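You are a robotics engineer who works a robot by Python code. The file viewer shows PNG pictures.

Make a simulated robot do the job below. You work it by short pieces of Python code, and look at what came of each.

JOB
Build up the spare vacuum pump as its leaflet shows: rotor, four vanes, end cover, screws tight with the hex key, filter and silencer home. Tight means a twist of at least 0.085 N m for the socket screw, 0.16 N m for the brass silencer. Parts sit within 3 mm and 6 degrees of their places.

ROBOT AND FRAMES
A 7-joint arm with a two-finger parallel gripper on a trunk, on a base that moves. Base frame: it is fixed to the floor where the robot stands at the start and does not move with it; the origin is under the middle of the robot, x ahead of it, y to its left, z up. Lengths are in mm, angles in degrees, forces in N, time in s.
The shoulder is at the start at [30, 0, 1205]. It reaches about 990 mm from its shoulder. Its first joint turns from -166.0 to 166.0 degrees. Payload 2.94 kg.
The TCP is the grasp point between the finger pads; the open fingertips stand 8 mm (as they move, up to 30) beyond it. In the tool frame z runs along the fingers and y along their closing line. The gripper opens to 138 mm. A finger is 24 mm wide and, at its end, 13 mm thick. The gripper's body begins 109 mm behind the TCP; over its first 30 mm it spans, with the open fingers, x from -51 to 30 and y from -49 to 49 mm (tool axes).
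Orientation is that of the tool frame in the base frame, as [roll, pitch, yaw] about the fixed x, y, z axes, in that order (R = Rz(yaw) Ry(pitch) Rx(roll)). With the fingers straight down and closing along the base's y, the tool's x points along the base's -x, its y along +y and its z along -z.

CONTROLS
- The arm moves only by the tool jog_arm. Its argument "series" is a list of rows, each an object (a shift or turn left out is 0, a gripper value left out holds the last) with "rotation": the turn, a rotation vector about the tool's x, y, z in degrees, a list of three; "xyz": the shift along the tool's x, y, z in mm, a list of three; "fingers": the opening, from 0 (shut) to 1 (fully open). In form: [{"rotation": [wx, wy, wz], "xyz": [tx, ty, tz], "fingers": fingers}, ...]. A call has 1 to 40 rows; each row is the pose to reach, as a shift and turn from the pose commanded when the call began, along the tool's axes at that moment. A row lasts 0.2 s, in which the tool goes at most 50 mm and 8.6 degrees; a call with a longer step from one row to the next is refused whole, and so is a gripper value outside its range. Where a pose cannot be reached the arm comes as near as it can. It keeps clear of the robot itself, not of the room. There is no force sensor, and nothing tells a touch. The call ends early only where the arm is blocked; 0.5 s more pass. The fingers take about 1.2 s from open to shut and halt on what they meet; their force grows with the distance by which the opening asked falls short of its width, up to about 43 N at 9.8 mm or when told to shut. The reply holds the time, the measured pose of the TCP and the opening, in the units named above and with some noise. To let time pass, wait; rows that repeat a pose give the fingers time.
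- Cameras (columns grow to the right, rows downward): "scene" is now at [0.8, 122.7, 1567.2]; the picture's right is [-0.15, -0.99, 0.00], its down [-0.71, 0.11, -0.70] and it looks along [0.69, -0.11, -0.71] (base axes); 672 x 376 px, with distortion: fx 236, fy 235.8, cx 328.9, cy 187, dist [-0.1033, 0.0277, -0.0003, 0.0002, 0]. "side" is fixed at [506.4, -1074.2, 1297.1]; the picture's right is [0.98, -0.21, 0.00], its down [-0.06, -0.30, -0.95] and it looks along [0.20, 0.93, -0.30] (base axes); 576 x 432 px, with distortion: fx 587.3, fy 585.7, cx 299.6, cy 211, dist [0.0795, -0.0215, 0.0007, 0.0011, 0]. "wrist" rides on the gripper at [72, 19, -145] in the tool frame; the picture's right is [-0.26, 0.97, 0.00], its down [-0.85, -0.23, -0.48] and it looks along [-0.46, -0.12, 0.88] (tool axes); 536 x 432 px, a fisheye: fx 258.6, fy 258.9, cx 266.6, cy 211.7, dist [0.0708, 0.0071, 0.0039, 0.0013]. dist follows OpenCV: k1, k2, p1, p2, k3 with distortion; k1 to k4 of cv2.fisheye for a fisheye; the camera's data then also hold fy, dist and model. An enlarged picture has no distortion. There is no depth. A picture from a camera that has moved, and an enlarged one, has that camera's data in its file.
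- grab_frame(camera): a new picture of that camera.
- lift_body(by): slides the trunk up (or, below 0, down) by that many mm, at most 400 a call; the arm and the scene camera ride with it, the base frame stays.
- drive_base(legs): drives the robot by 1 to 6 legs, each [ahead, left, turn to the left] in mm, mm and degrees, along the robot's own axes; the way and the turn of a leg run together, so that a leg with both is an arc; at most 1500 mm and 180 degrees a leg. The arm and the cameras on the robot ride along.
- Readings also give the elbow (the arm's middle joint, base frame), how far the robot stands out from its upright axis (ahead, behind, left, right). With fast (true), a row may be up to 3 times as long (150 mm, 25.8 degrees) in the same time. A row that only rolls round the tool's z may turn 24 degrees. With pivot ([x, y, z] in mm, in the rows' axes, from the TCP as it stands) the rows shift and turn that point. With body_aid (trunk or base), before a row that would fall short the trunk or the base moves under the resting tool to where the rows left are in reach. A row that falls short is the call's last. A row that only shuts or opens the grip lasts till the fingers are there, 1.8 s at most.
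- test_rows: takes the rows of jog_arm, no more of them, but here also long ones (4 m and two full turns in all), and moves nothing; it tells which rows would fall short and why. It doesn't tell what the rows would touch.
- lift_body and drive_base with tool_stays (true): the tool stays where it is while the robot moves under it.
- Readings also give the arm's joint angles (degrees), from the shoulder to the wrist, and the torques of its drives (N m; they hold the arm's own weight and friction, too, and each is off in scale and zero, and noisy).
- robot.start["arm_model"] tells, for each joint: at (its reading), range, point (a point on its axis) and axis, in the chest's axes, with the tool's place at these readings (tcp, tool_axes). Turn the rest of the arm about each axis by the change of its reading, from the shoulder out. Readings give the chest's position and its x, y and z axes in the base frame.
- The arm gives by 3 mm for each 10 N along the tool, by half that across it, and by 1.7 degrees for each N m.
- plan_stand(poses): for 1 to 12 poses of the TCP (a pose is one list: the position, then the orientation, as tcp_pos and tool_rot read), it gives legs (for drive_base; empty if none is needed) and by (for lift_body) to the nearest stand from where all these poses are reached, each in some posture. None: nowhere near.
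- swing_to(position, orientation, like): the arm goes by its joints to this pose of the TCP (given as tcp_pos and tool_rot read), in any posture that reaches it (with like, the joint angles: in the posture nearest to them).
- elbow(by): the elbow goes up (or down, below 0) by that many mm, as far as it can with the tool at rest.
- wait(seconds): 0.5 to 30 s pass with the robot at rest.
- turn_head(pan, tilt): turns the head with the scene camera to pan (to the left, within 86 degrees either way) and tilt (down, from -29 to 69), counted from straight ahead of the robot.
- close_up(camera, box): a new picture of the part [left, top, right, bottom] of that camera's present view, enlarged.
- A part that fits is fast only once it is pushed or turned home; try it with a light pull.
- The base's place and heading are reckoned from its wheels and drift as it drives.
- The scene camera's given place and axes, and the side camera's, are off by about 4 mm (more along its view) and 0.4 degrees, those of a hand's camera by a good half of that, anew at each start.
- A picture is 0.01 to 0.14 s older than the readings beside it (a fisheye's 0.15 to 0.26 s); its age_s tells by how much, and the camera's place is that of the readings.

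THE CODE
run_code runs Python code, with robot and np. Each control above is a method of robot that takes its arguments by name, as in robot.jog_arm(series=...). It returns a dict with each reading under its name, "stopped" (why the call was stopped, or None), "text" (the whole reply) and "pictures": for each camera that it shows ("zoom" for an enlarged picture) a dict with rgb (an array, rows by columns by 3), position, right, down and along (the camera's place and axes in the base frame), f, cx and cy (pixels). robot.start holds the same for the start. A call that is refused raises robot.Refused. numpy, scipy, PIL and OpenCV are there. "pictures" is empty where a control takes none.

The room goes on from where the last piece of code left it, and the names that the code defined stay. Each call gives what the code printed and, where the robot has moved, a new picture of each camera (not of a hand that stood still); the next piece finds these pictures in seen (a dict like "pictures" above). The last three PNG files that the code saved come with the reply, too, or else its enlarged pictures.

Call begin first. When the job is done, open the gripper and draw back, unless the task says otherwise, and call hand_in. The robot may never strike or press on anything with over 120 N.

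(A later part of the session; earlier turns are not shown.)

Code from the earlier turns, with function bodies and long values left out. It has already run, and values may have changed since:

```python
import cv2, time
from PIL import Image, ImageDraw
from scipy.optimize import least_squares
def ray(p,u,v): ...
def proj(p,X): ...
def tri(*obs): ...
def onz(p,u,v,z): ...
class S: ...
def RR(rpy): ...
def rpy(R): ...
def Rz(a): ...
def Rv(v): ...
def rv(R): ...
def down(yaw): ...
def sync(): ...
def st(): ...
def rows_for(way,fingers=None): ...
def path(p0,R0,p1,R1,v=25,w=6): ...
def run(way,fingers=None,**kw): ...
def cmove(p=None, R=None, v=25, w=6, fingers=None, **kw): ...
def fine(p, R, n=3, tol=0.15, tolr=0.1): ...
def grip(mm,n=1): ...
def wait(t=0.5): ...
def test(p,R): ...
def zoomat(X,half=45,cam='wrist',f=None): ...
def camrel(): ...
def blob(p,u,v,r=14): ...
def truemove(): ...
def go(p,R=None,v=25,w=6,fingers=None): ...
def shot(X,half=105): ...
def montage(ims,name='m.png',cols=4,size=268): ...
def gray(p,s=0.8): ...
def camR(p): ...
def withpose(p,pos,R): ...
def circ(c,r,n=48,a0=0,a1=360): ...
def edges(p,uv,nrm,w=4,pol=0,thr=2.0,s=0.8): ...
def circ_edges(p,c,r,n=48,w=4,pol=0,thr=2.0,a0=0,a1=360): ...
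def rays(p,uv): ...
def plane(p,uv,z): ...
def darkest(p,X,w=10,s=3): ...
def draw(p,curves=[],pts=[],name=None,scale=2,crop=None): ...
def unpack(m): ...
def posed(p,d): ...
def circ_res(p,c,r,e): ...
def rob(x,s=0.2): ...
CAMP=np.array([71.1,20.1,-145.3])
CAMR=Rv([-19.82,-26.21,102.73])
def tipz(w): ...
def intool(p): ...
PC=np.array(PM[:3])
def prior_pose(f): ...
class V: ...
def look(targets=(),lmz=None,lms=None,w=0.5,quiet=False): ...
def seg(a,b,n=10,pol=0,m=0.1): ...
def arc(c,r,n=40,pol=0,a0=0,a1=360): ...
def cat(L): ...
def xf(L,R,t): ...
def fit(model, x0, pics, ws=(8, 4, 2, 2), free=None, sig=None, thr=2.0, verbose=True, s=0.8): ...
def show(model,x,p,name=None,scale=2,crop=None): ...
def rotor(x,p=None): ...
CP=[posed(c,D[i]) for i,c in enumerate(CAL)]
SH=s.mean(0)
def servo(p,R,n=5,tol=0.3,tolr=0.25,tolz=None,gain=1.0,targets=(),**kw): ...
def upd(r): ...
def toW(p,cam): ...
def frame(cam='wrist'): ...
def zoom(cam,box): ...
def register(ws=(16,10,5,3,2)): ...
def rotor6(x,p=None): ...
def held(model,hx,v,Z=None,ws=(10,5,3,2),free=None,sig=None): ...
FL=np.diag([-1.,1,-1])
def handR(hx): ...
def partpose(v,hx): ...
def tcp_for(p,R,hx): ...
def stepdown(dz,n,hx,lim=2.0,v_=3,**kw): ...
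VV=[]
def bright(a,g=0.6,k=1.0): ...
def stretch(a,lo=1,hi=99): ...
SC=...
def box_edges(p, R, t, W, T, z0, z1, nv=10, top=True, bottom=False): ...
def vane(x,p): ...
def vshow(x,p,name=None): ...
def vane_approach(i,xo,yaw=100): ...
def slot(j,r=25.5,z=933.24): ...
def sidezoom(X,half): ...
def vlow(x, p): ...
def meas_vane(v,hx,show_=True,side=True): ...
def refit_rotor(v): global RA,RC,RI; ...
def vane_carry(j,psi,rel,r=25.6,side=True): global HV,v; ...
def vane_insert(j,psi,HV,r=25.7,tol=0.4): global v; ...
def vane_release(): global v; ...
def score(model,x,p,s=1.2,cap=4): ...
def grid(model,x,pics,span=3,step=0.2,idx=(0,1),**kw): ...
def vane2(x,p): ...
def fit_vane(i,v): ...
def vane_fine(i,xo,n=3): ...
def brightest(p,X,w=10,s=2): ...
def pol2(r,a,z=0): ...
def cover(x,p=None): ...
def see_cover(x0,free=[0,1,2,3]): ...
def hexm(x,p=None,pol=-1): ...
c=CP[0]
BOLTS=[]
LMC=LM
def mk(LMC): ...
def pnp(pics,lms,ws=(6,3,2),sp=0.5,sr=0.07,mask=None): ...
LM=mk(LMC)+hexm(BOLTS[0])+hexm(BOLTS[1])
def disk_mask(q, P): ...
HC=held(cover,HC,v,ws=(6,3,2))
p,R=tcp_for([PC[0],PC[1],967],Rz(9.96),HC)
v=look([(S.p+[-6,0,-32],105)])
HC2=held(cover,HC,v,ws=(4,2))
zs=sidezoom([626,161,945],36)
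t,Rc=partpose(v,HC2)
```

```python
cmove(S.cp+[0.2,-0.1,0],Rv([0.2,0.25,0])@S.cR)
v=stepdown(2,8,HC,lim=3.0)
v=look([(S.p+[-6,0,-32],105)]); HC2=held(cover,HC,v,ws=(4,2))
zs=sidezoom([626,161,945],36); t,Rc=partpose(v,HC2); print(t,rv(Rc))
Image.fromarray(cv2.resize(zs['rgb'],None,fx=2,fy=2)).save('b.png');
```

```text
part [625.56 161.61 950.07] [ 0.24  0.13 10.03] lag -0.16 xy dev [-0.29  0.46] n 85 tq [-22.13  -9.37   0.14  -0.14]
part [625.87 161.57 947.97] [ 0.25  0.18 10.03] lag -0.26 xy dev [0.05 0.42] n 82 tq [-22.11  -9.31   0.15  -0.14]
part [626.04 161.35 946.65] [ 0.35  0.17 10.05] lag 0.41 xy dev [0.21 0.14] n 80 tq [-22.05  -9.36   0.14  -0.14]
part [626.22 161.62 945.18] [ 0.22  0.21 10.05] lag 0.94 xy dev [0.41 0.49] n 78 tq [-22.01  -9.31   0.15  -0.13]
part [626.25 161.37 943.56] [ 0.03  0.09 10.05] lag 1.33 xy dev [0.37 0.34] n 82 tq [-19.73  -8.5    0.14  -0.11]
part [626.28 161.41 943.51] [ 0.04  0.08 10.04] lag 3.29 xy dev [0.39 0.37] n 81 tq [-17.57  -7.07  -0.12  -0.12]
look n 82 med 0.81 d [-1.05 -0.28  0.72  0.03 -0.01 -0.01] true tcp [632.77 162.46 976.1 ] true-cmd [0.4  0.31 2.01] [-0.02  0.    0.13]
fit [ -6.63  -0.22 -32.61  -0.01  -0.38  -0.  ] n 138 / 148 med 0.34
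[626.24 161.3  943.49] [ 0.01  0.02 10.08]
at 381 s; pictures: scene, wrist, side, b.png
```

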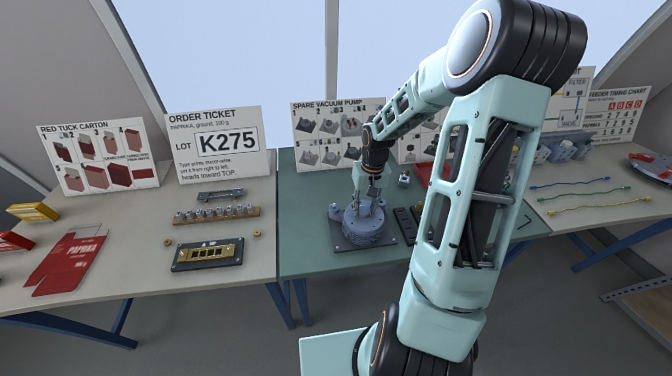

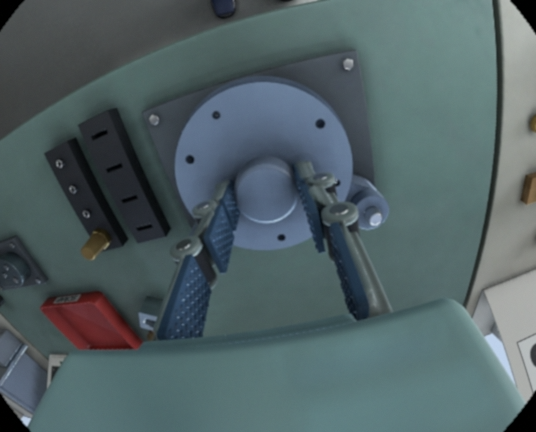

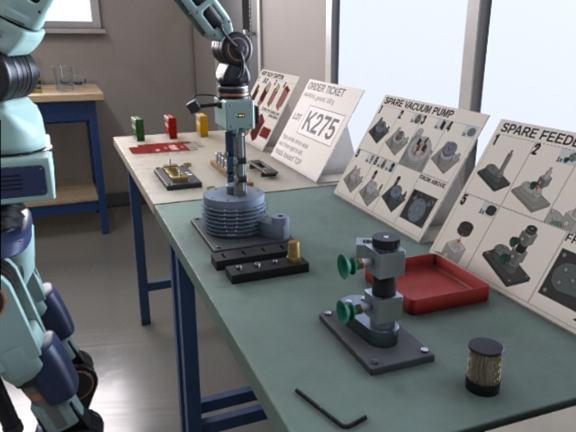

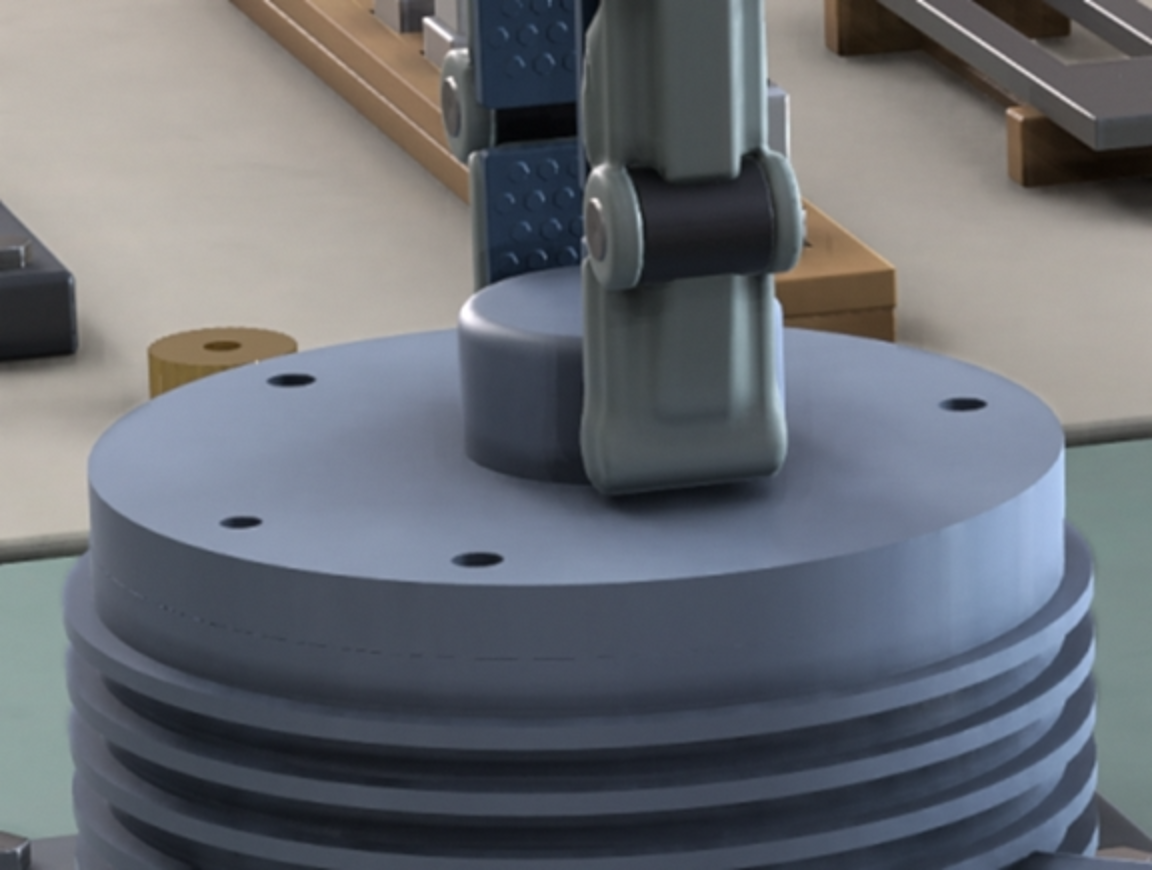

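```python
cmove(S.cp+[0,0,-3],v=1.5); v=look(); print(partpose(v,HC)[0],S.tq)
cmove(S.cp+[0,0,5],v=2); grip(62); go(S.cp+[0,0,45],v=12); grip(138)
pnp.mask=None
FIX=mk(LMC[5:])+hexm(BOLTS[0])+hexm(BOLTS[1])
LM=FIX
CS=[]
for p,yaw in [([636,163,1020],10),([636,150,1020],-60),([636,163,1020],80)]:
    go(p,down(yaw),w=8); CS.append(look([([626,161,943],100)],lmz=[([700,175,908],125),(BOLTS[0][:3],45),(BOLTS[1][:3],45)]))
CI=fit(cover,[*PC[:2],943.5,10,0,0],[q.Z[0] for q in CS],ws=(4,2,2),free=[0,1,2,3],thr=1.5)
montage([show(cover,CI,q.Z[0]) for q in CS],'a.png',3,536)
```

```text
look n 80 med 0.80 d [-0.95 -0.21  0.63  0.03  0.01  0.  ] true tcp [632.81 162.48 976.01] true-cmd [0.44 0.33 4.92] [-0.02  0.    0.14]
[626.34 161.37 943.41] [ -0.26 -13.64   1.73  -5.22   0.53  -0.59  -0.26]
look n 142 med 0.56 d [-0.73  0.31  0.12 -0.07 -0.04 -0.04] true tcp [ 635.55  163.11 1018.9 ] true-cmd [-0.45  0.11 -1.1 ] [0.21 0.12 0.09]
look n 159 med 0.67 d [-0.23  0.78 -0.58  0.   -0.01  0.03] true tcp [ 635.6   150.86 1019.99] true-cmd [-0.4   0.86 -0.01] [0.21 0.11 0.17]
look n 121 med 0.59 d [-0.37  0.66 -0.33  0.02 -0.01  0.19] true tcp [ 634.78  164.45 1019.92] true-cmd [-1.22  1.45 -0.08] [-0.22  0.36 -0.1 ]
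fit [626.18 161.81 943.46  10.08   0.     0.  ] n 443 / 444 med 0.37
at 394 s; pictures: scene, wrist, side, a.png
```

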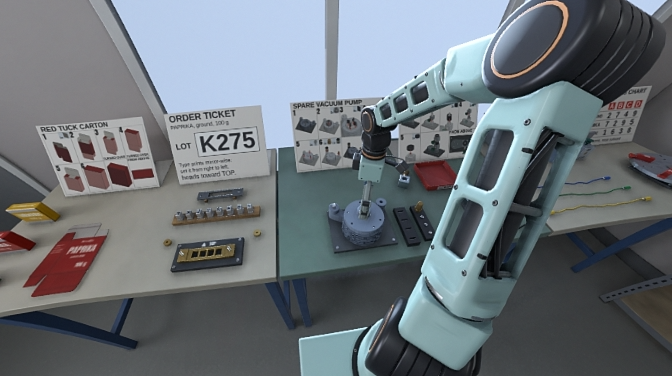

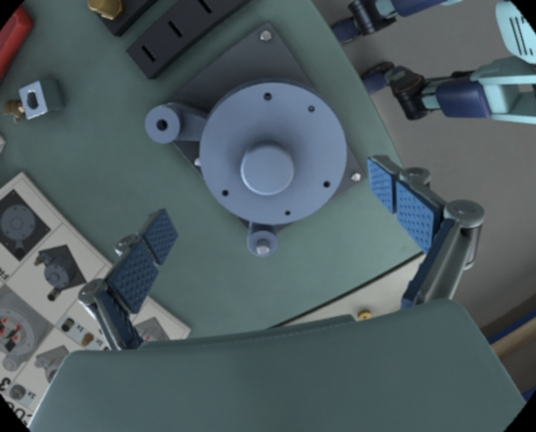

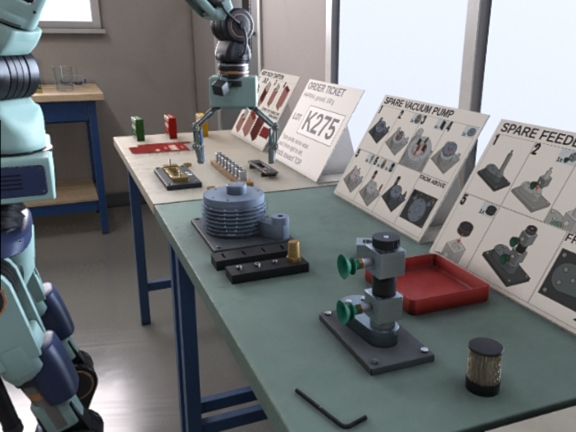

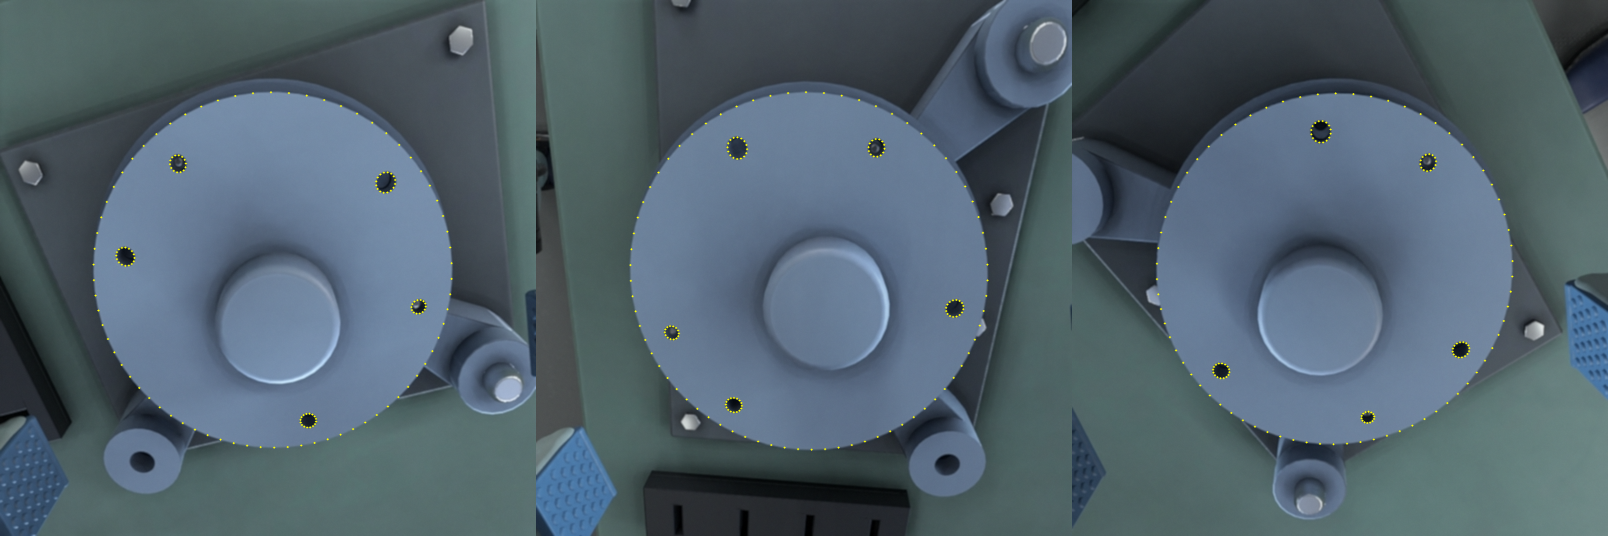

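```python
LM=FIX+cover(CI)
LMZ=[(PC+np.array([15,-12,10]),110),(BOLTS[0][:3],45),(BOLTS[1][:3],45)]
CH=[CI[:3]+pol2(55.4,CI[3]+a) for a in (0,120,240)]
SC0=[s[0] for s in SC]
go([636,100,1040],down(10),w=8); go([640,-70,1000]); grip(24)
go([SC0[0][0],SC0[0][1],935],v=15)
v=look([(SC0[0],40),(SC0[1],40)]); 
zs=sidezoom(SC0[0]+[15,0,-3],24)
montage([bright(z['rgb'],.7) for z in v.Z],'a.png',2,640); Image.fromarray(cv2.resize(bright(zs['rgb'],.7),None,fx=2,fy=2,interpolation=cv2.INTER_CUBIC)).save('b.png')
```

```text
look n 174 med 0.56 d [-0.65 -1.32 -0.39  0.02 -0.13  0.12] true tcp [608.94 -85.35 934.61] true-cmd [ 1.49 -3.06 -0.39] [-0.08  0.12  0.04]
at 401 s; pictures: scene, wrist, side, a.png, b.png
```

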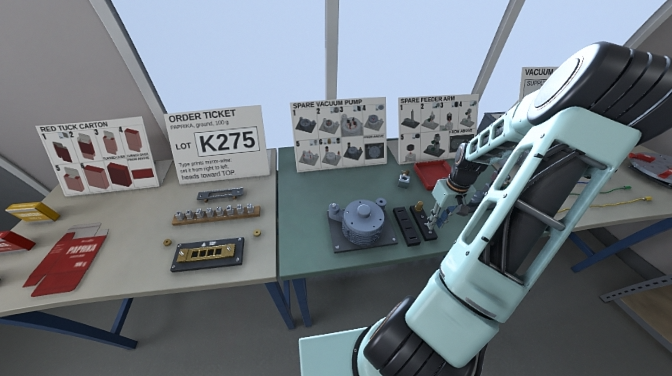

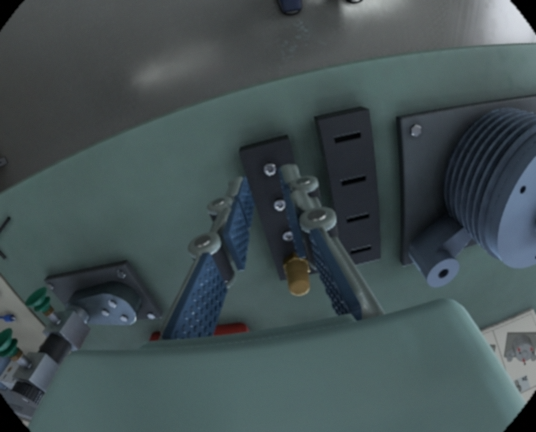

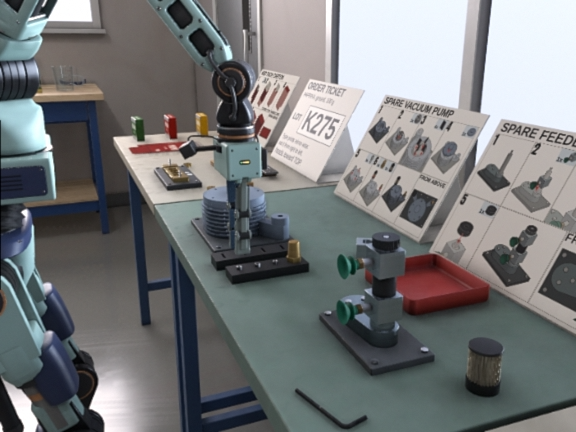

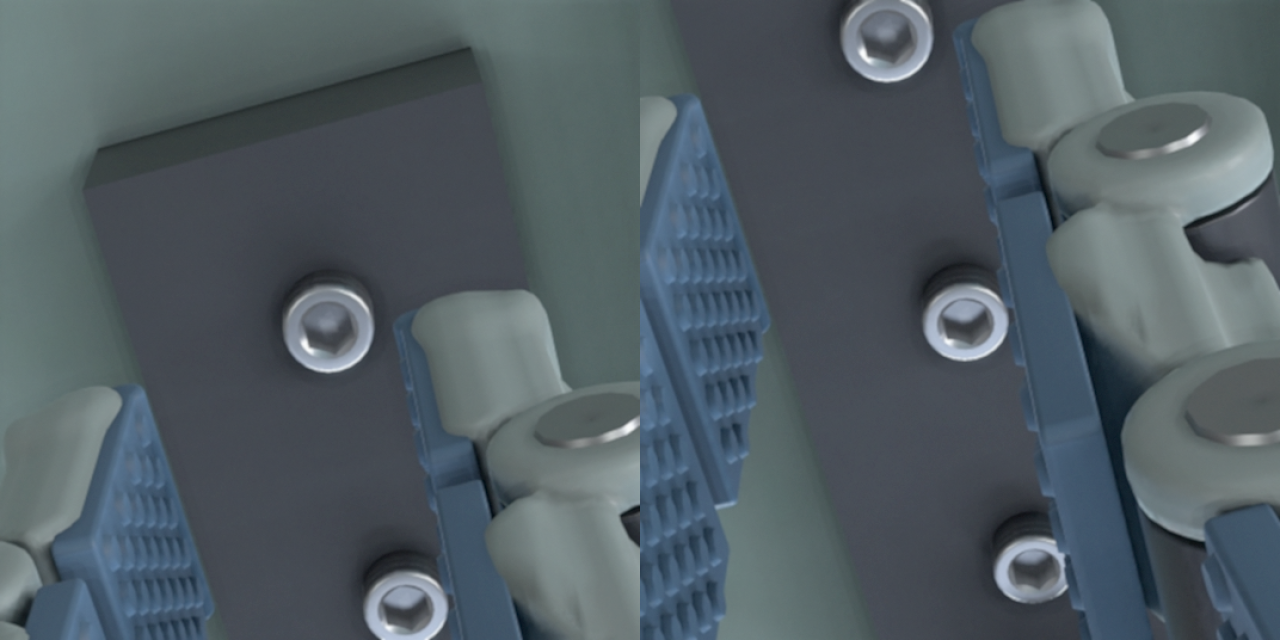

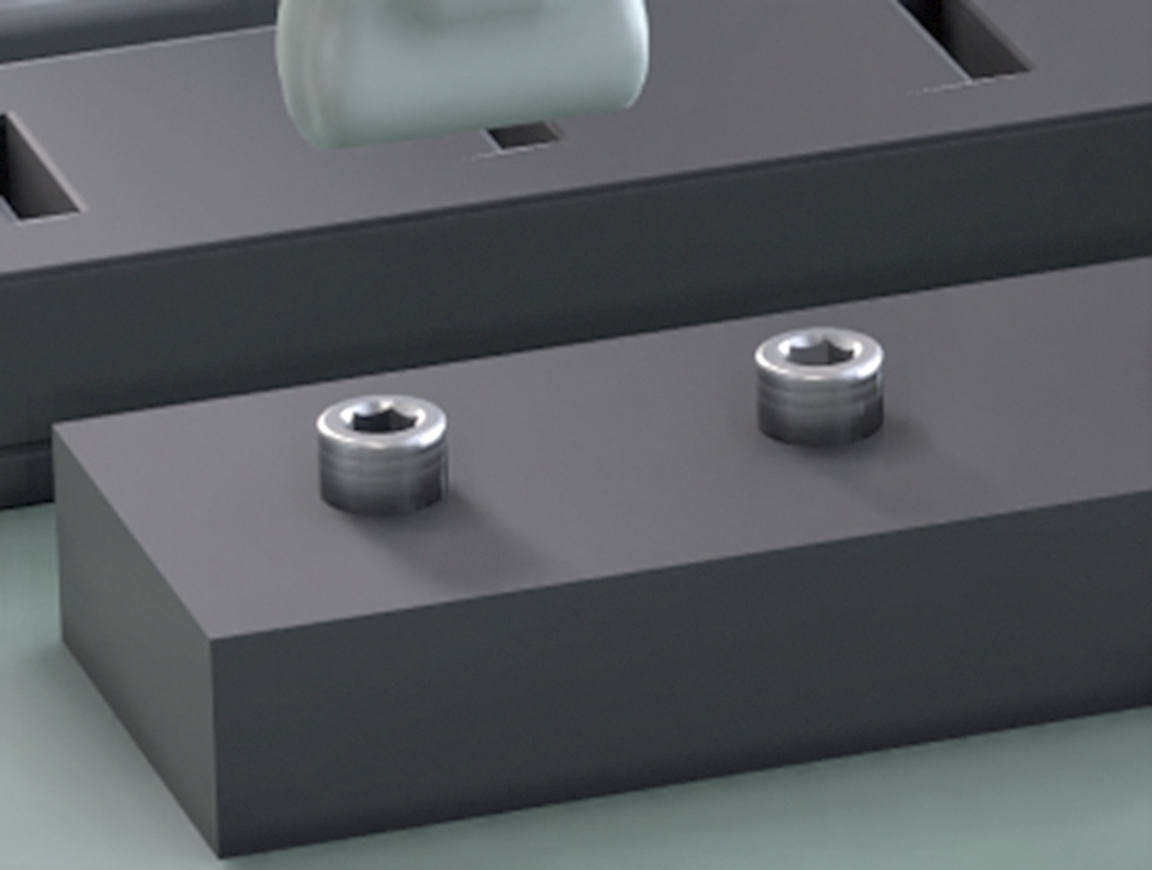

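```python
A,B,C=[q.Z[1] for q in VV]
cs=[plane(A,(135,73),866.5)[0],plane(A,(286,27),866.5)[0],plane(A,(413,468),866.5)[0]]; print(cs)
def rect(x,p=None,pol=0):
    a,b=x[4]/2,x[5]/2; c=[(a,-b,0),(a,b,0),(-a,b,0),(-a,-b,0)]
    return xf([seg(c[i],c[(i+1)%4],24 if i%2 else 8,pol,0.05) for i in range(4)],Rz(x[3]),np.array(x[:3]))
HO=fit(rect,[*((cs[0]+cs[2])/2),10,np.linalg.norm(cs[2]-cs[1]),np.linalg.norm(cs[1]-cs[0])],[A,B,C],ws=(4,2,2),thr=1)
def head(x,p=None):
    L=[arc(x[:3]-np.array([0,0,0.45]),x[4],36,-1)]
    for j in range(6): L.append(seg(pol2(x[5],x[3]+60*j)+x[:3],pol2(x[5],x[3]+60*j+60)+x[:3],5,1,0.15))
    return L
def fit_head(X,pics,span=2.5,z=False):
    x=grid(lambda x,p:head(x)[:1],np.array([*X,0,4.85,3.15]),pics,span=span,step=0.2,cap=15,s=1.0)
    x=fit(lambda x,p:head(x)[:1],x,pics,ws=(4,2),free=[0,1],verbose=False)
    a=max((sum(score(lambda x,p:head(x)[1:],np.array([*x[:3],a,*x[4:]]),p,s=1.0,cap=15) for p in pics),a) for a in range(0,60,3))[1]
    x[3]=a
    return fit(head,x,pics,ws=(3,2),free=[0,1,2,3] if z else [0,1,3])
x=fit_head([*SC0[0][:2],872.5],[v.Z[0]])
x2=fit(head,x,[v.Z[0]],ws=(3,2),free=[0,1,3,4,5])
montage([show(lambda x,p:head(x)+rect(HO),x2,v.Z[0]),show(rect,HO,B)],'a.png',2,700)
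```

```text
[array([ 591.69, -106.9 ,  866.5 ]), array([583.79, -61.01, 866.5 ]), array([732.3 , -38.17, 866.5 ])]
fit [661.96 -72.61 861.58  10.03 153.76  48.33] n 172 / 192 med 0.74
fit [607.36 -82.45 872.5   23.79   4.85   3.15] n 42 / 66 med 0.40
fit [607.36 -82.44 872.5    9.46   4.85   3.  ] n 46 / 66 med 0.43
at 401 s; pictures: a.png
```

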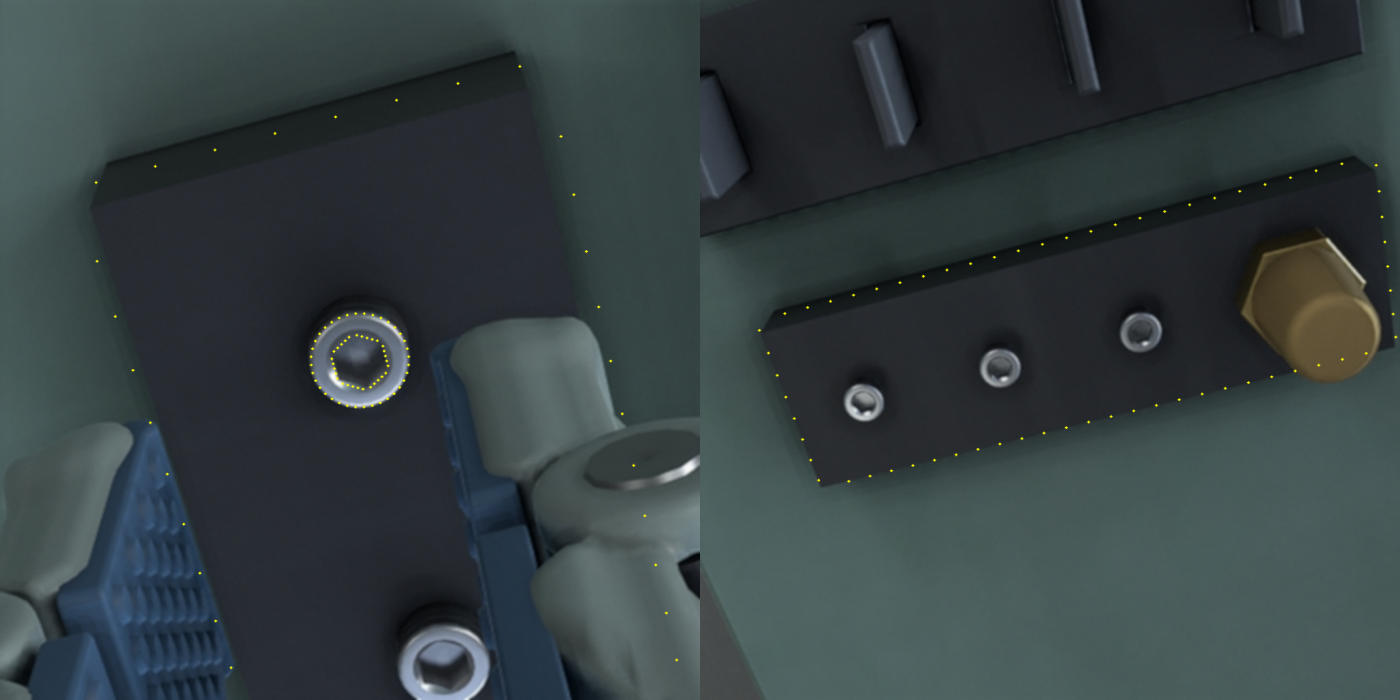

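```python
def block(x,p,h=18):
    a,b=x[4]/2,x[5]/2; c=[(a,-b),(a,b),(-a,b),(-a,-b)]; nn=[(1,0),(0,1),(-1,0),(0,-1)]
    cam=Rz(10).T@(np.array(p['position'])-block.c); L=[]
    for i in range(4):
        o=np.dot(cam[:2]-np.array(nn[i])*[75,23],nn[i]); z=-h if o>0 else 0
        L.append(seg([*c[i],z],[*c[(i+1)%4],z],24 if i%2 else 8,1,0.05))
    return xf(L,Rz(x[3]),np.array(x[:3]))
block.c=np.array([662,-72.6,866.5])
HO=fit(block,[662,-72.6,866.5,10,150,46.5],[A,B,C],ws=(5,3,2),thr=1)
sc_=[(score(lambda x,p:head(x)[1:],np.array([*x[:3],a,4.85,r]),v.Z[0],s=1.0,cap=15),a,r) for a in range(0,60,3) for r in np.arange(2.8,3.8,0.1)]
print(sorted(sc_)[-3:]); _,a,r=max(sc_)
x2=fit(head,[*x[:3],a,4.85,r],[v.Z[0]],ws=(3,2),free=[0,1,3,4,5])
montage([show(lambda x,p:head(x)+block(HO,p),x2,v.Z[0],scale=3,crop=(200,200,350,350)),show(block,HO,B)],'a.png',2,700)
```

```text
fit [662.11 -73.95 862.05   9.97 153.52  45.53] n 152 / 192 med 1.13
[(np.float64(6.226697925053645), 6, np.float64(2.8)), (np.float64(6.35104534038818), 12, np.float64(2.8)), (np.float64(6.378046728724107), 9, np.float64(2.8))]
fit [607.34 -82.46 872.5    5.89   4.86   2.84] n 55 / 66 med 0.66
at 401 s; pictures: a.png
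```

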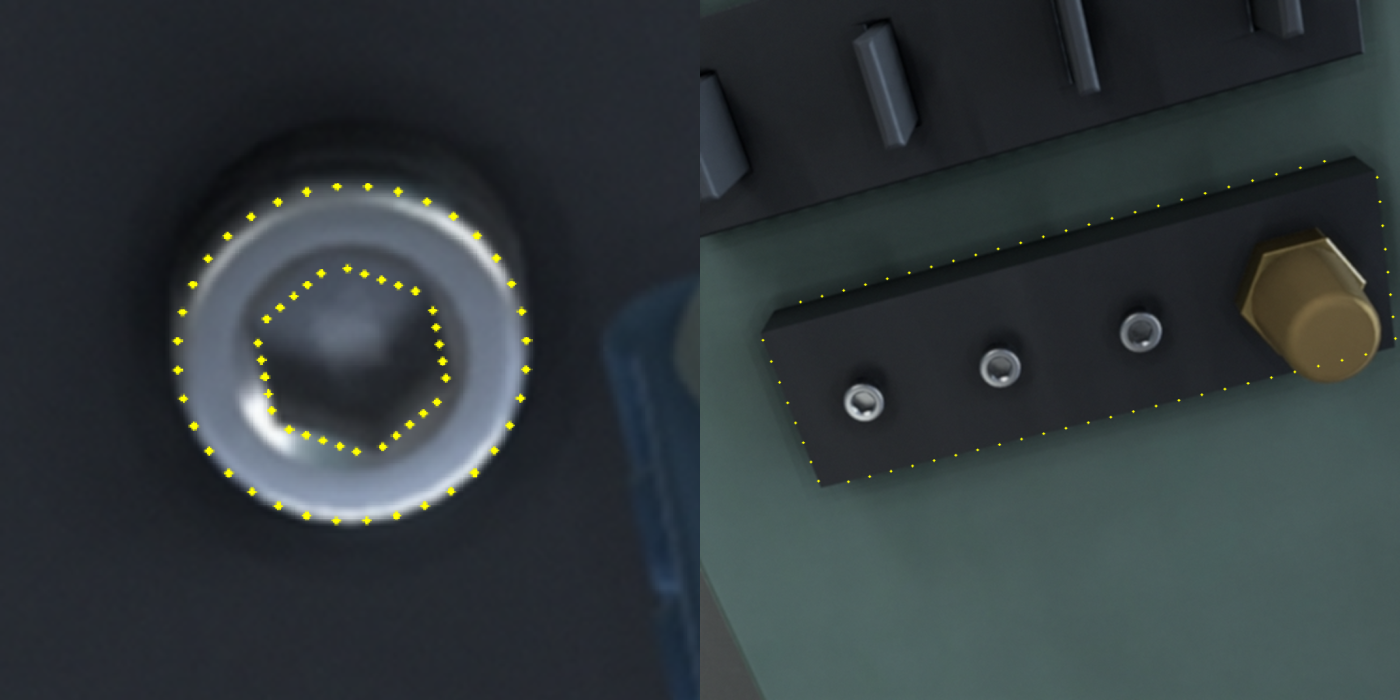

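```python
def ring(x,p=None): return [arc(np.array(x[:3])-[0,0,0.45],4.85,36,-1)]
def fit_ring(X,pics,span=2.6):
    x=grid(ring,np.array(X,float),pics,span=span,step=0.25,cap=15,s=1.0)
    return fit(ring,x,pics,ws=(4,2),free=[0,1],verbose=False)
def screw_rel(i):
    X=np.array([*SC0[i][:2],872.5]); v=look([(X,40)],quiet=True); x=fit_ring(X,v.Z); rel=x-v.p; print('head',x,'rel',rel,'true-cmd',v.p-S.cp,'n',v.n); return v,x,rel
def screw_approach(i):
    v,x,rel=screw_rel(i); grip(15.5)
    go(S.cp+[rel[0],rel[1],rel[2]+35],v=8); v,x,rel=screw_rel(i)
    if np.linalg.norm(rel[:2])>2.2: go(S.cp+[rel[0],rel[1],0]); v,x,rel=screw_rel(i)
    go(S.cp+[rel[0]*.7,rel[1]*.7,rel[2]+23.5],v=4); v,x,rel=screw_rel(i)
    for k in range(3):
        if np.linalg.norm(rel[:2])<0.6 and abs(rel[2]+23.5)<0.6: break
        go(S.cp+0.7*(rel+[0,0,23.5])); v,x,rel=screw_rel(i)
    zs=sidezoom(x+[0,0,3],16)
    montage([show(ring,x,v.Z[0],crop=(100,140,436,394)),cv2.resize(bright(zs['rgb'],.7),None,fx=2,fy=2)],'a.png',2,700)
    return rel
rel=screw_approach(0); print(S.tq)
```

```text
head [607.39 -82.46 872.5 ] rel [ -1.65   2.81 -62.14] true-cmd [ 1.58 -2.98 -0.36] n 173
head [607.35 -82.36 872.5 ] rel [  2.7   -2.9  -34.69] true-cmd [-1.16  0.02 -0.67] n 122
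head [607.36 -82.36 872.5 ] rel [  0.24   0.01 -33.99] true-cmd [-1.39  0.01 -1.37] n 127
head [607.48 -82.18 872.5 ] rel [ -0.37   0.24 -23.44] true-cmd [-0.83 -0.05 -1.43] n 97
[ -0.07 -24.06   1.38  -6.99   0.04   0.11  -0.13]
at 406 s; pictures: scene, wrist, side, a.png
```

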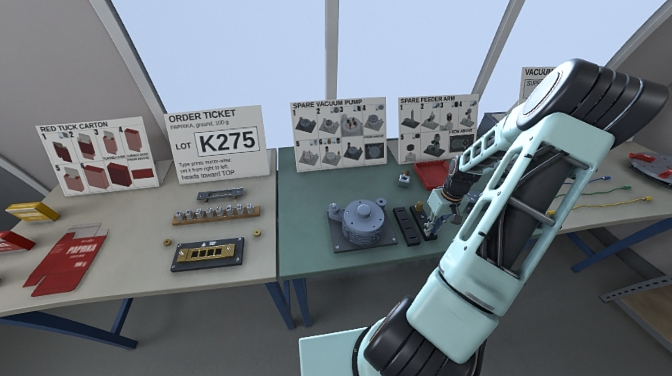

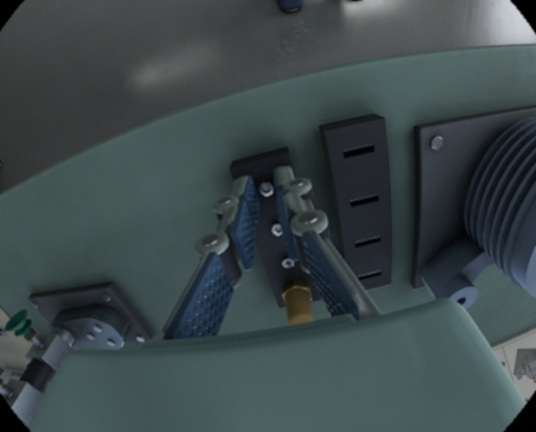

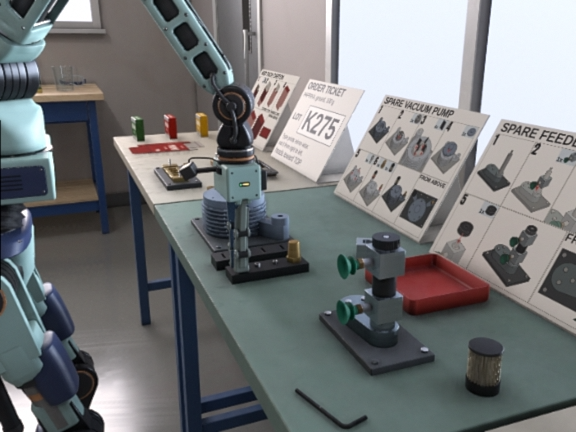

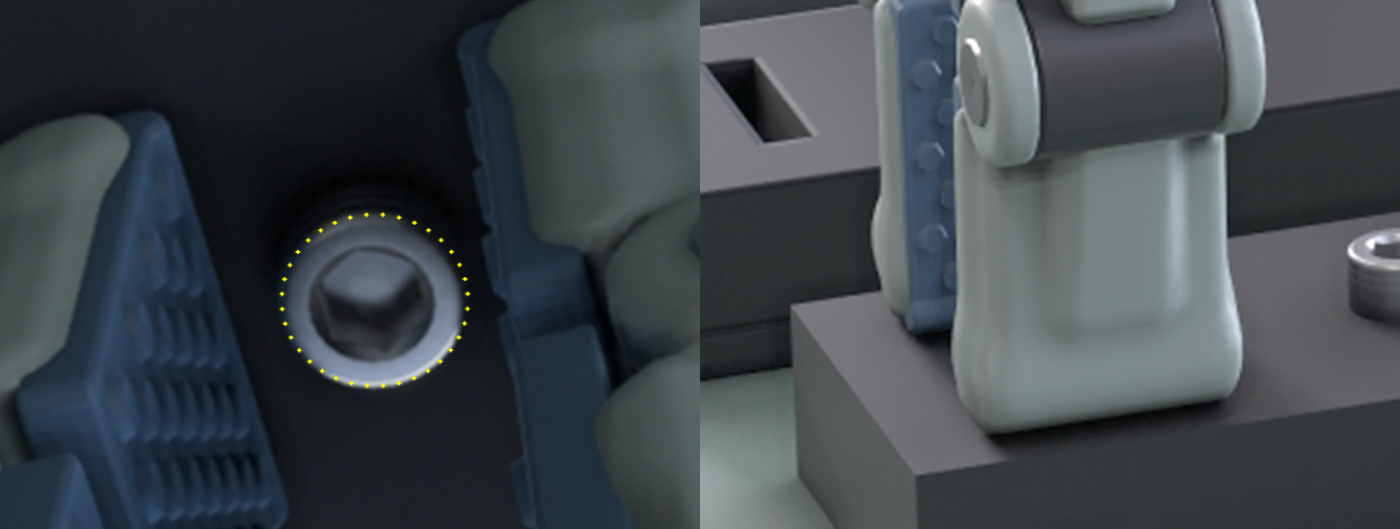

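```python
grip(12); grip(0); print('g',S.g)
v,x,rel=screw_rel(0)
go(S.cp+[0,0,25],v=5); go(S.cp+[0,0,110],v=20)
tgt=CH[2]
go([tgt[0],tgt[1],1025],v=20); go([tgt[0],tgt[1],1002],v=10)
v=look([(S.p-[0,0,38],40)]); zs=sidezoom(v.p-[0,0,42],16)
montage([bright(v.Z[0]['rgb'],.8)[80:434,40:500],bright(zs['rgb'],.8)],'a.png',2,750); print(S.g)
```

```text
g 8.3
head [607.46 -82.08 872.5 ] rel [ -0.37   0.38 -23.63] true-cmd [-0.85 -0.09 -1.24] n 97
look n 259 med 0.62 d [-0.66  0.52 -0.55 -0.12  0.01  0.12] true tcp [ 607.13  112.09 1002.14] true-cmd [-0.17  2.36  0.14] [0.18 0.13 0.03]
8.3
at 415 s; pictures: scene, wrist, side, a.png
```

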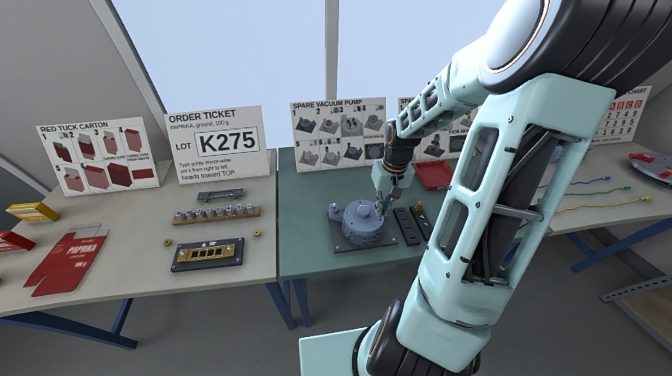

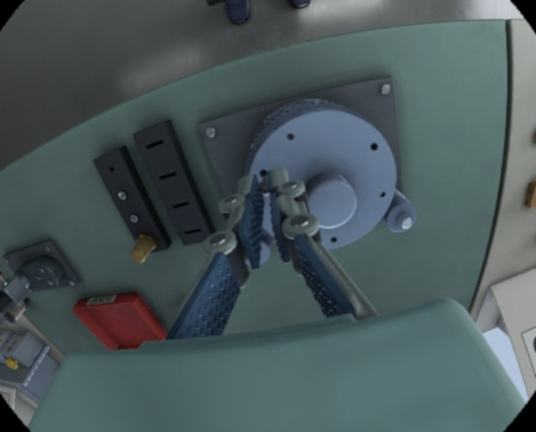

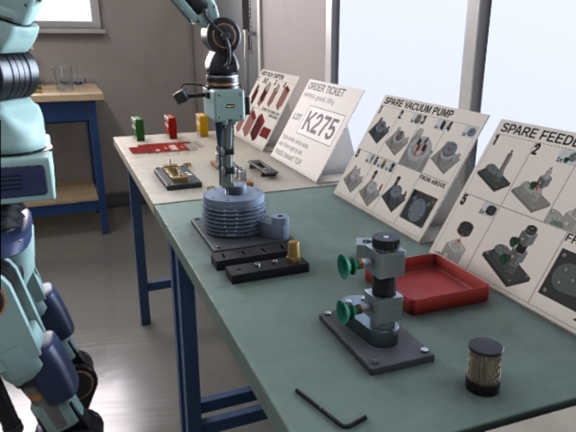

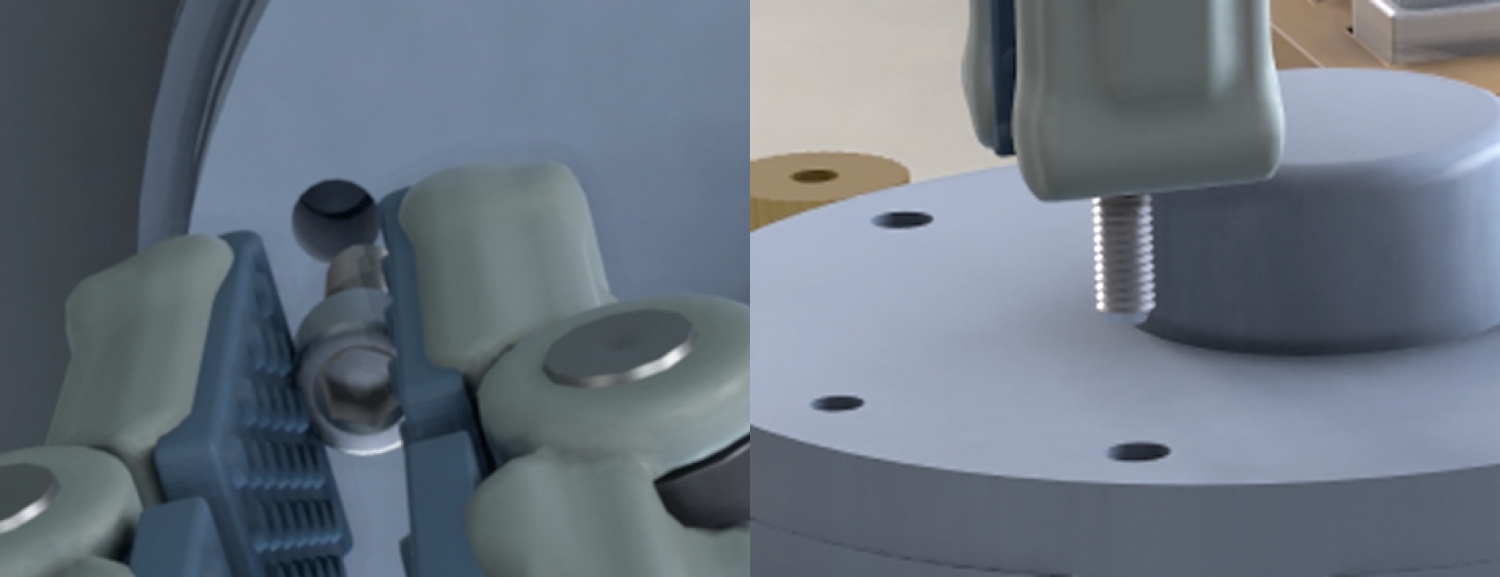

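```python
def shank(x,p):  # x: tip, lean about x, y
    t=np.array(x[:3]); R=Rv([x[3],x[4],0]); c=np.array(p['position'])-t; n=np.cross([0,0,1],c); n/=np.linalg.norm(n)
    return xf([seg(n*2.85+[0,0,1.5],n*2.85+[0,0,10],14,0,0),seg(-n*2.85+[0,0,1.5],-n*2.85+[0,0,10],14,0,0)],R,t)
def hand_plane(v,p,uv):
    o,d=ray(p,*uv); n=v.R[:,1]; X=o+d*((v.p-o)@n)/(d@n); return X,(v.R@FL).T@(X-v.p)
print(hand_plane(v,zs,(287.2,245.8)),hand_plane(v,zs,(286.5,160)))
HS=np.array([-0.3,0,-45.5,0,0,0])
def screw_in_hand(v,HS):
    t,R=partpose(v,HS); zs=sidezoom(t+[0,0,4],16)
    x=fit(shank,[*t,0,0],[zs],ws=(8,4,3),free=[0,4],s=1.5,thr=1.5,sig=[2,3])
    print('tip in hand',(v.R@FL).T@(x[:3]-v.p),'lean',x[4]); show(shank,x,zs,'c.png',crop=(150,100,430,330),scale=3)
    return (v.R@FL).T@(x[:3]-v.p),x[4]
screw_in_hand(v,HS)
```

```text
(array([606.82, 112.2 , 956.02]), array([ -0.21,   0.  , -46.11])) (array([607.19, 112.22, 967.96]), array([  0.14,   0.  , -34.17]))
fit [607.04 112.18 956.64   0.     0.44] n 17 / 28 med 0.51
tip in hand [ -0.    -0.05 -45.5 ] lean 0.4416482686109955
at 415 s; pictures: c.png
```

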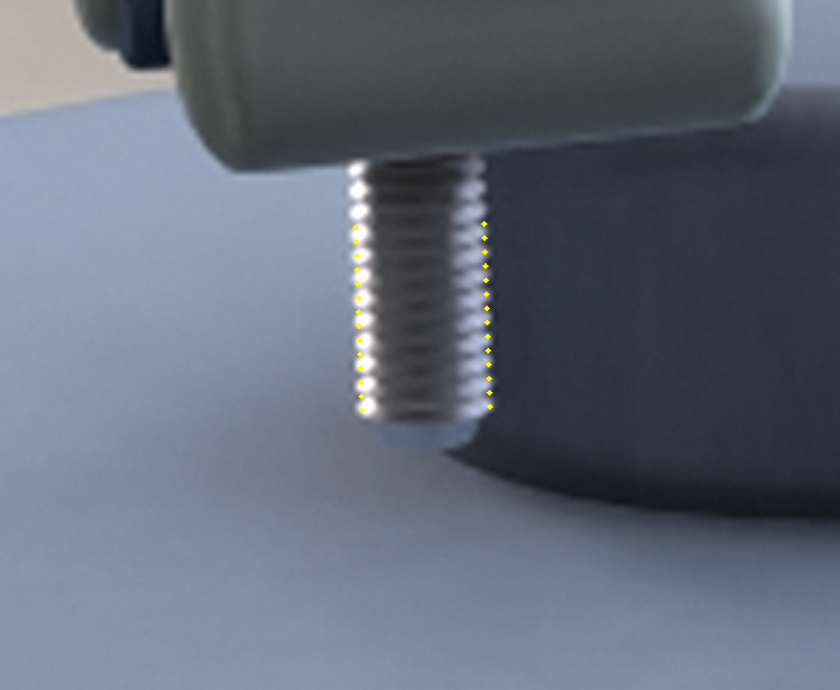

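```python
HS=np.array([-0.2,0,-45.7,0,0,0])
def screw_insert(k,HS,yaw=10):
    global v
    p,R=tcp_for(CH[k]+[0,0,2.5],Rz(yaw),HS)
    go(p,R,v=5); v=servo(p,R,n=5,tol=0.45,tolz=1.2,tolr=0.6,gain=0.6)
    if np.linalg.norm((p-v.p)[:2])>1.0: print('not aligned'); return False
    print('hole',CH[k]); z0=v.p[2]-S.cp[2]; t0=S.tq.copy()
    for dz in [2,2,2,2,2,2,1.5,1.5,1.5,1.5,1.5]:
        cmove(S.cp+[0,0,-dz],v=3); v=look(quiet=True); pp,_=partpose(v,HS); lag=v.p[2]-S.cp[2]-z0
        print('tip',pp,'lag %.2f'%lag,'dev',(v.p-S.cp)[:2],'dtq',(S.tq-t0)[[1,3,4,5]])
        if lag>1.8 or (S.tq-t0)[1]>2.0: break
    return True
screw_insert(2,HS)
Image.fromarray(cv2.resize(sidezoom(CH[2]+[0,0,6],16)['rgb'],None,fx=1.5,fy=1.5)).save('b.png')
```

```text
servo 0 e [ 0.48 -1.06  0.75] er [-0.15 -0.13 -0.04] n 252 med 0.65 cmd-tgt [0. 0. 0.]
 servo 1 e [0.44 0.03 0.79] er [ 0.31 -0.11  0.01] n 254 med 0.65 cmd-tgt [ 0.29 -0.64  0.45]
hole [607.3  109.72 943.46]
tip [607.9  109.33 944.18] lag 1.01 dev [0.4 0.5] dtq [-0.34  0.63  0.   -0.11]
tip [606.73 109.27 942.09] lag 0.92 dev [-0.76  0.43] dtq [-0.18  0.3   0.01 -0.1 ]
tip [606.8  109.28 940.1 ] lag 0.92 dev [-0.71  0.45] dtq [-0.35  0.58  0.   -0.1 ]
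tip [607.11 109.81 937.48] lag 0.31 dev [-0.41  0.97] dtq [-0.26  0.6   0.   -0.11]
tip [607.03 109.75 935.38] lag 0.20 dev [-0.47  0.9 ] dtq [-0.53  0.73  0.   -0.12]
tip [606.84 109.39 933.03] lag -0.14 dev [-0.64  0.6 ] dtq [-0.54  0.14  0.18 -0.25]
tip [606.84 109.38 933.02] lag 1.35 dev [-0.66  0.62] dtq [ 1.54  1.35  0.5  -0.38]
tip [606.87 109.37 933.06] lag 2.89 dev [-0.59  0.66] dtq [ 2.2   2.17  0.42 -0.65]
at 425 s; pictures: scene, wrist, side, b.png
```

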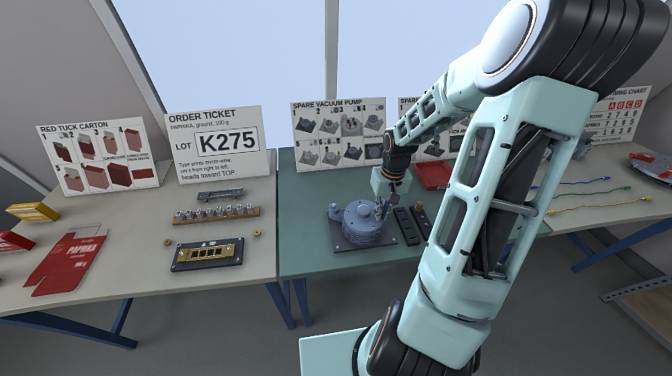

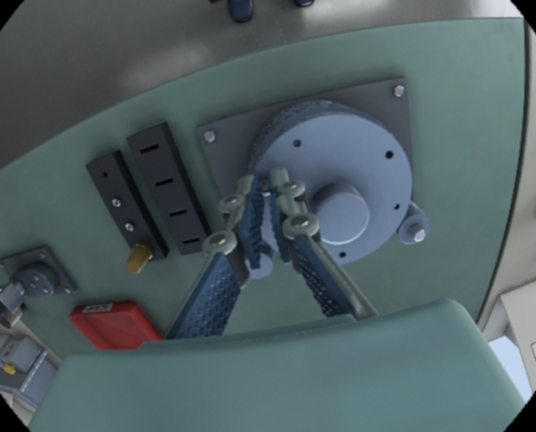

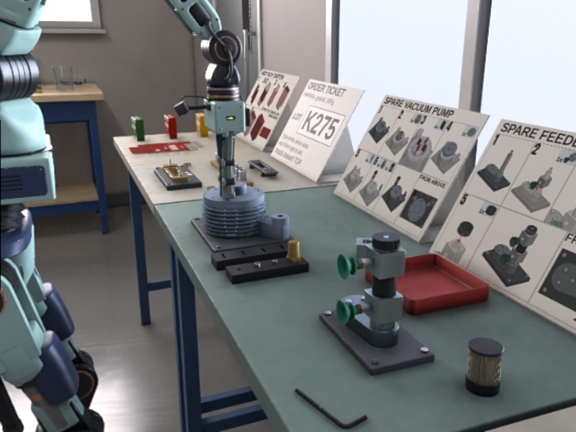

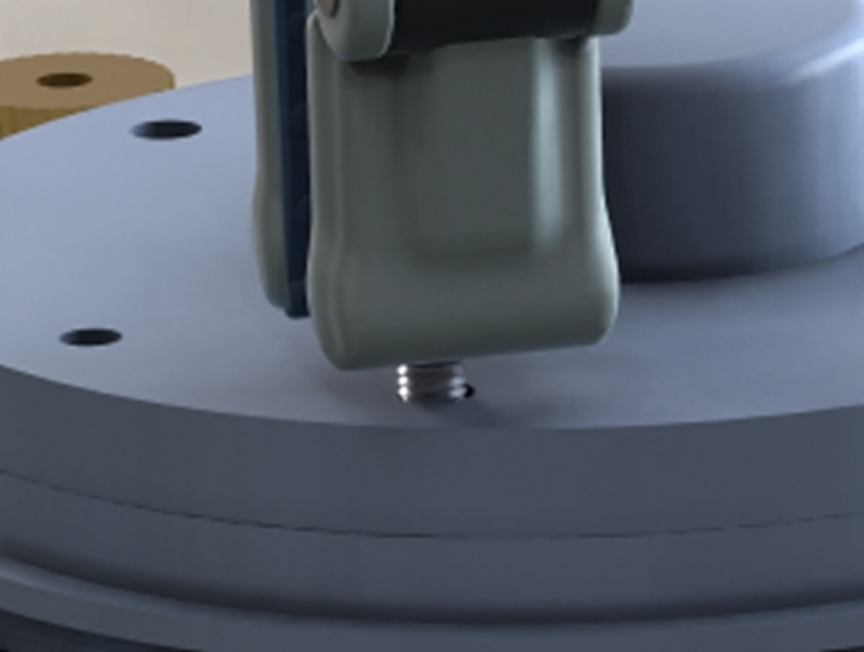

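```python
def yaw_of(R): return rv(R@FL)[2]
def spin(deg,dz=0,w=12,center=None,fingers=None):
    n=max(1,int(np.ceil(abs(deg)/w))); way=[]
    for i in range(1,n+1):
        Rr=Rz(deg*i/n); p=S.cp.copy() if center is None else center+Rr@(S.cp-center)
        way.append((p+[0,0,dz*i/n],Rr@S.cR))
    return run(way,fingers)
cmove(S.cp+[0.3,-0.3,1.0],v=2); v=look(quiet=True); print(partpose(v,HS)[0],v.p-S.cp,S.q,S.tq)
for i in range(3):
    if not spin(-48,-0.13,w=8): break
    v=look(quiet=True); print('tip',partpose(v,HS)[0],'true-cmd',v.p-S.cp,'rot',rv(v.R@S.cR.T),'n',v.n,'q7',S.q[6],'tq',S.tq,'g',S.g)
print(S.r['text'])
Image.fromarray(cv2.resize(sidezoom(CH[2]+[0,0,6],16)['rgb'],None,fx=1.5,fy=1.5)).save('b.png')
```

```text
[606.86 109.38 933.04] [-0.93  0.91  0.62] [ 37.6  26.8  25.4 119.9 -19.3  37.2   1. ] [ -0.29 -16.21   1.27  -6.6    0.21  -0.26  -0.13]
tip [606.93 109.44 933.  ] true-cmd [-0.85  0.5   0.72] rot [ 0.11  0.18 -0.13] n 279 q7 40.4 tq [ -0.8  -16.45   1.27  -7.57   0.49  -0.68  -0.12] g 8.4
tip [606.94 109.21 932.89] true-cmd [-0.89  0.29  0.74] rot [-0.05  0.2  -0.36] n 260 q7 80.8 tq [ -0.61 -17.77   0.47  -7.24   0.45  -0.04  -0.13] g 8.4
tip [606.91 109.17 932.76] true-cmd [-1.08  0.04  0.74] rot [ 0.18  0.18 -0.17] n 261 q7 121.4 tq [ -0.17 -18.05  -1.11  -8.41   0.15  -0.53  -0.13] g 8.4
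time_s: 432.5
tcp_pos: [606.9, 107.9, 979.0]
tool_rot: [-179.6, 0.1, 45.8]
grip_width: 8.4
joint angles: [7.7, 25.1, -10.0, 119.7, 7.5, 36.1, 121.4]
joint torques: [-0.17, -18.05, -1.11, -8.41, 0.15, -0.53, -0.13]
elbow: [379.5, 155.6, 1515.0]
trunk travel left (down, up): [-424.0, 29.0]
robot x, y, heading: [171.3, 147.4, 10.1]
stands out: [517.0, 283.0, 283.0, 283.0]
chest position: [169.0, 147.8, 1203.1]
chest axes: [[0.9846, 0.175, 0.0004], [-0.175, 0.9846, -0.0001], [-0.0004, 0.0, 1.0]]
head pan, tilt: [-8.7, 45.5]
at 432 s; pictures: scene, wrist, side, b.png
```

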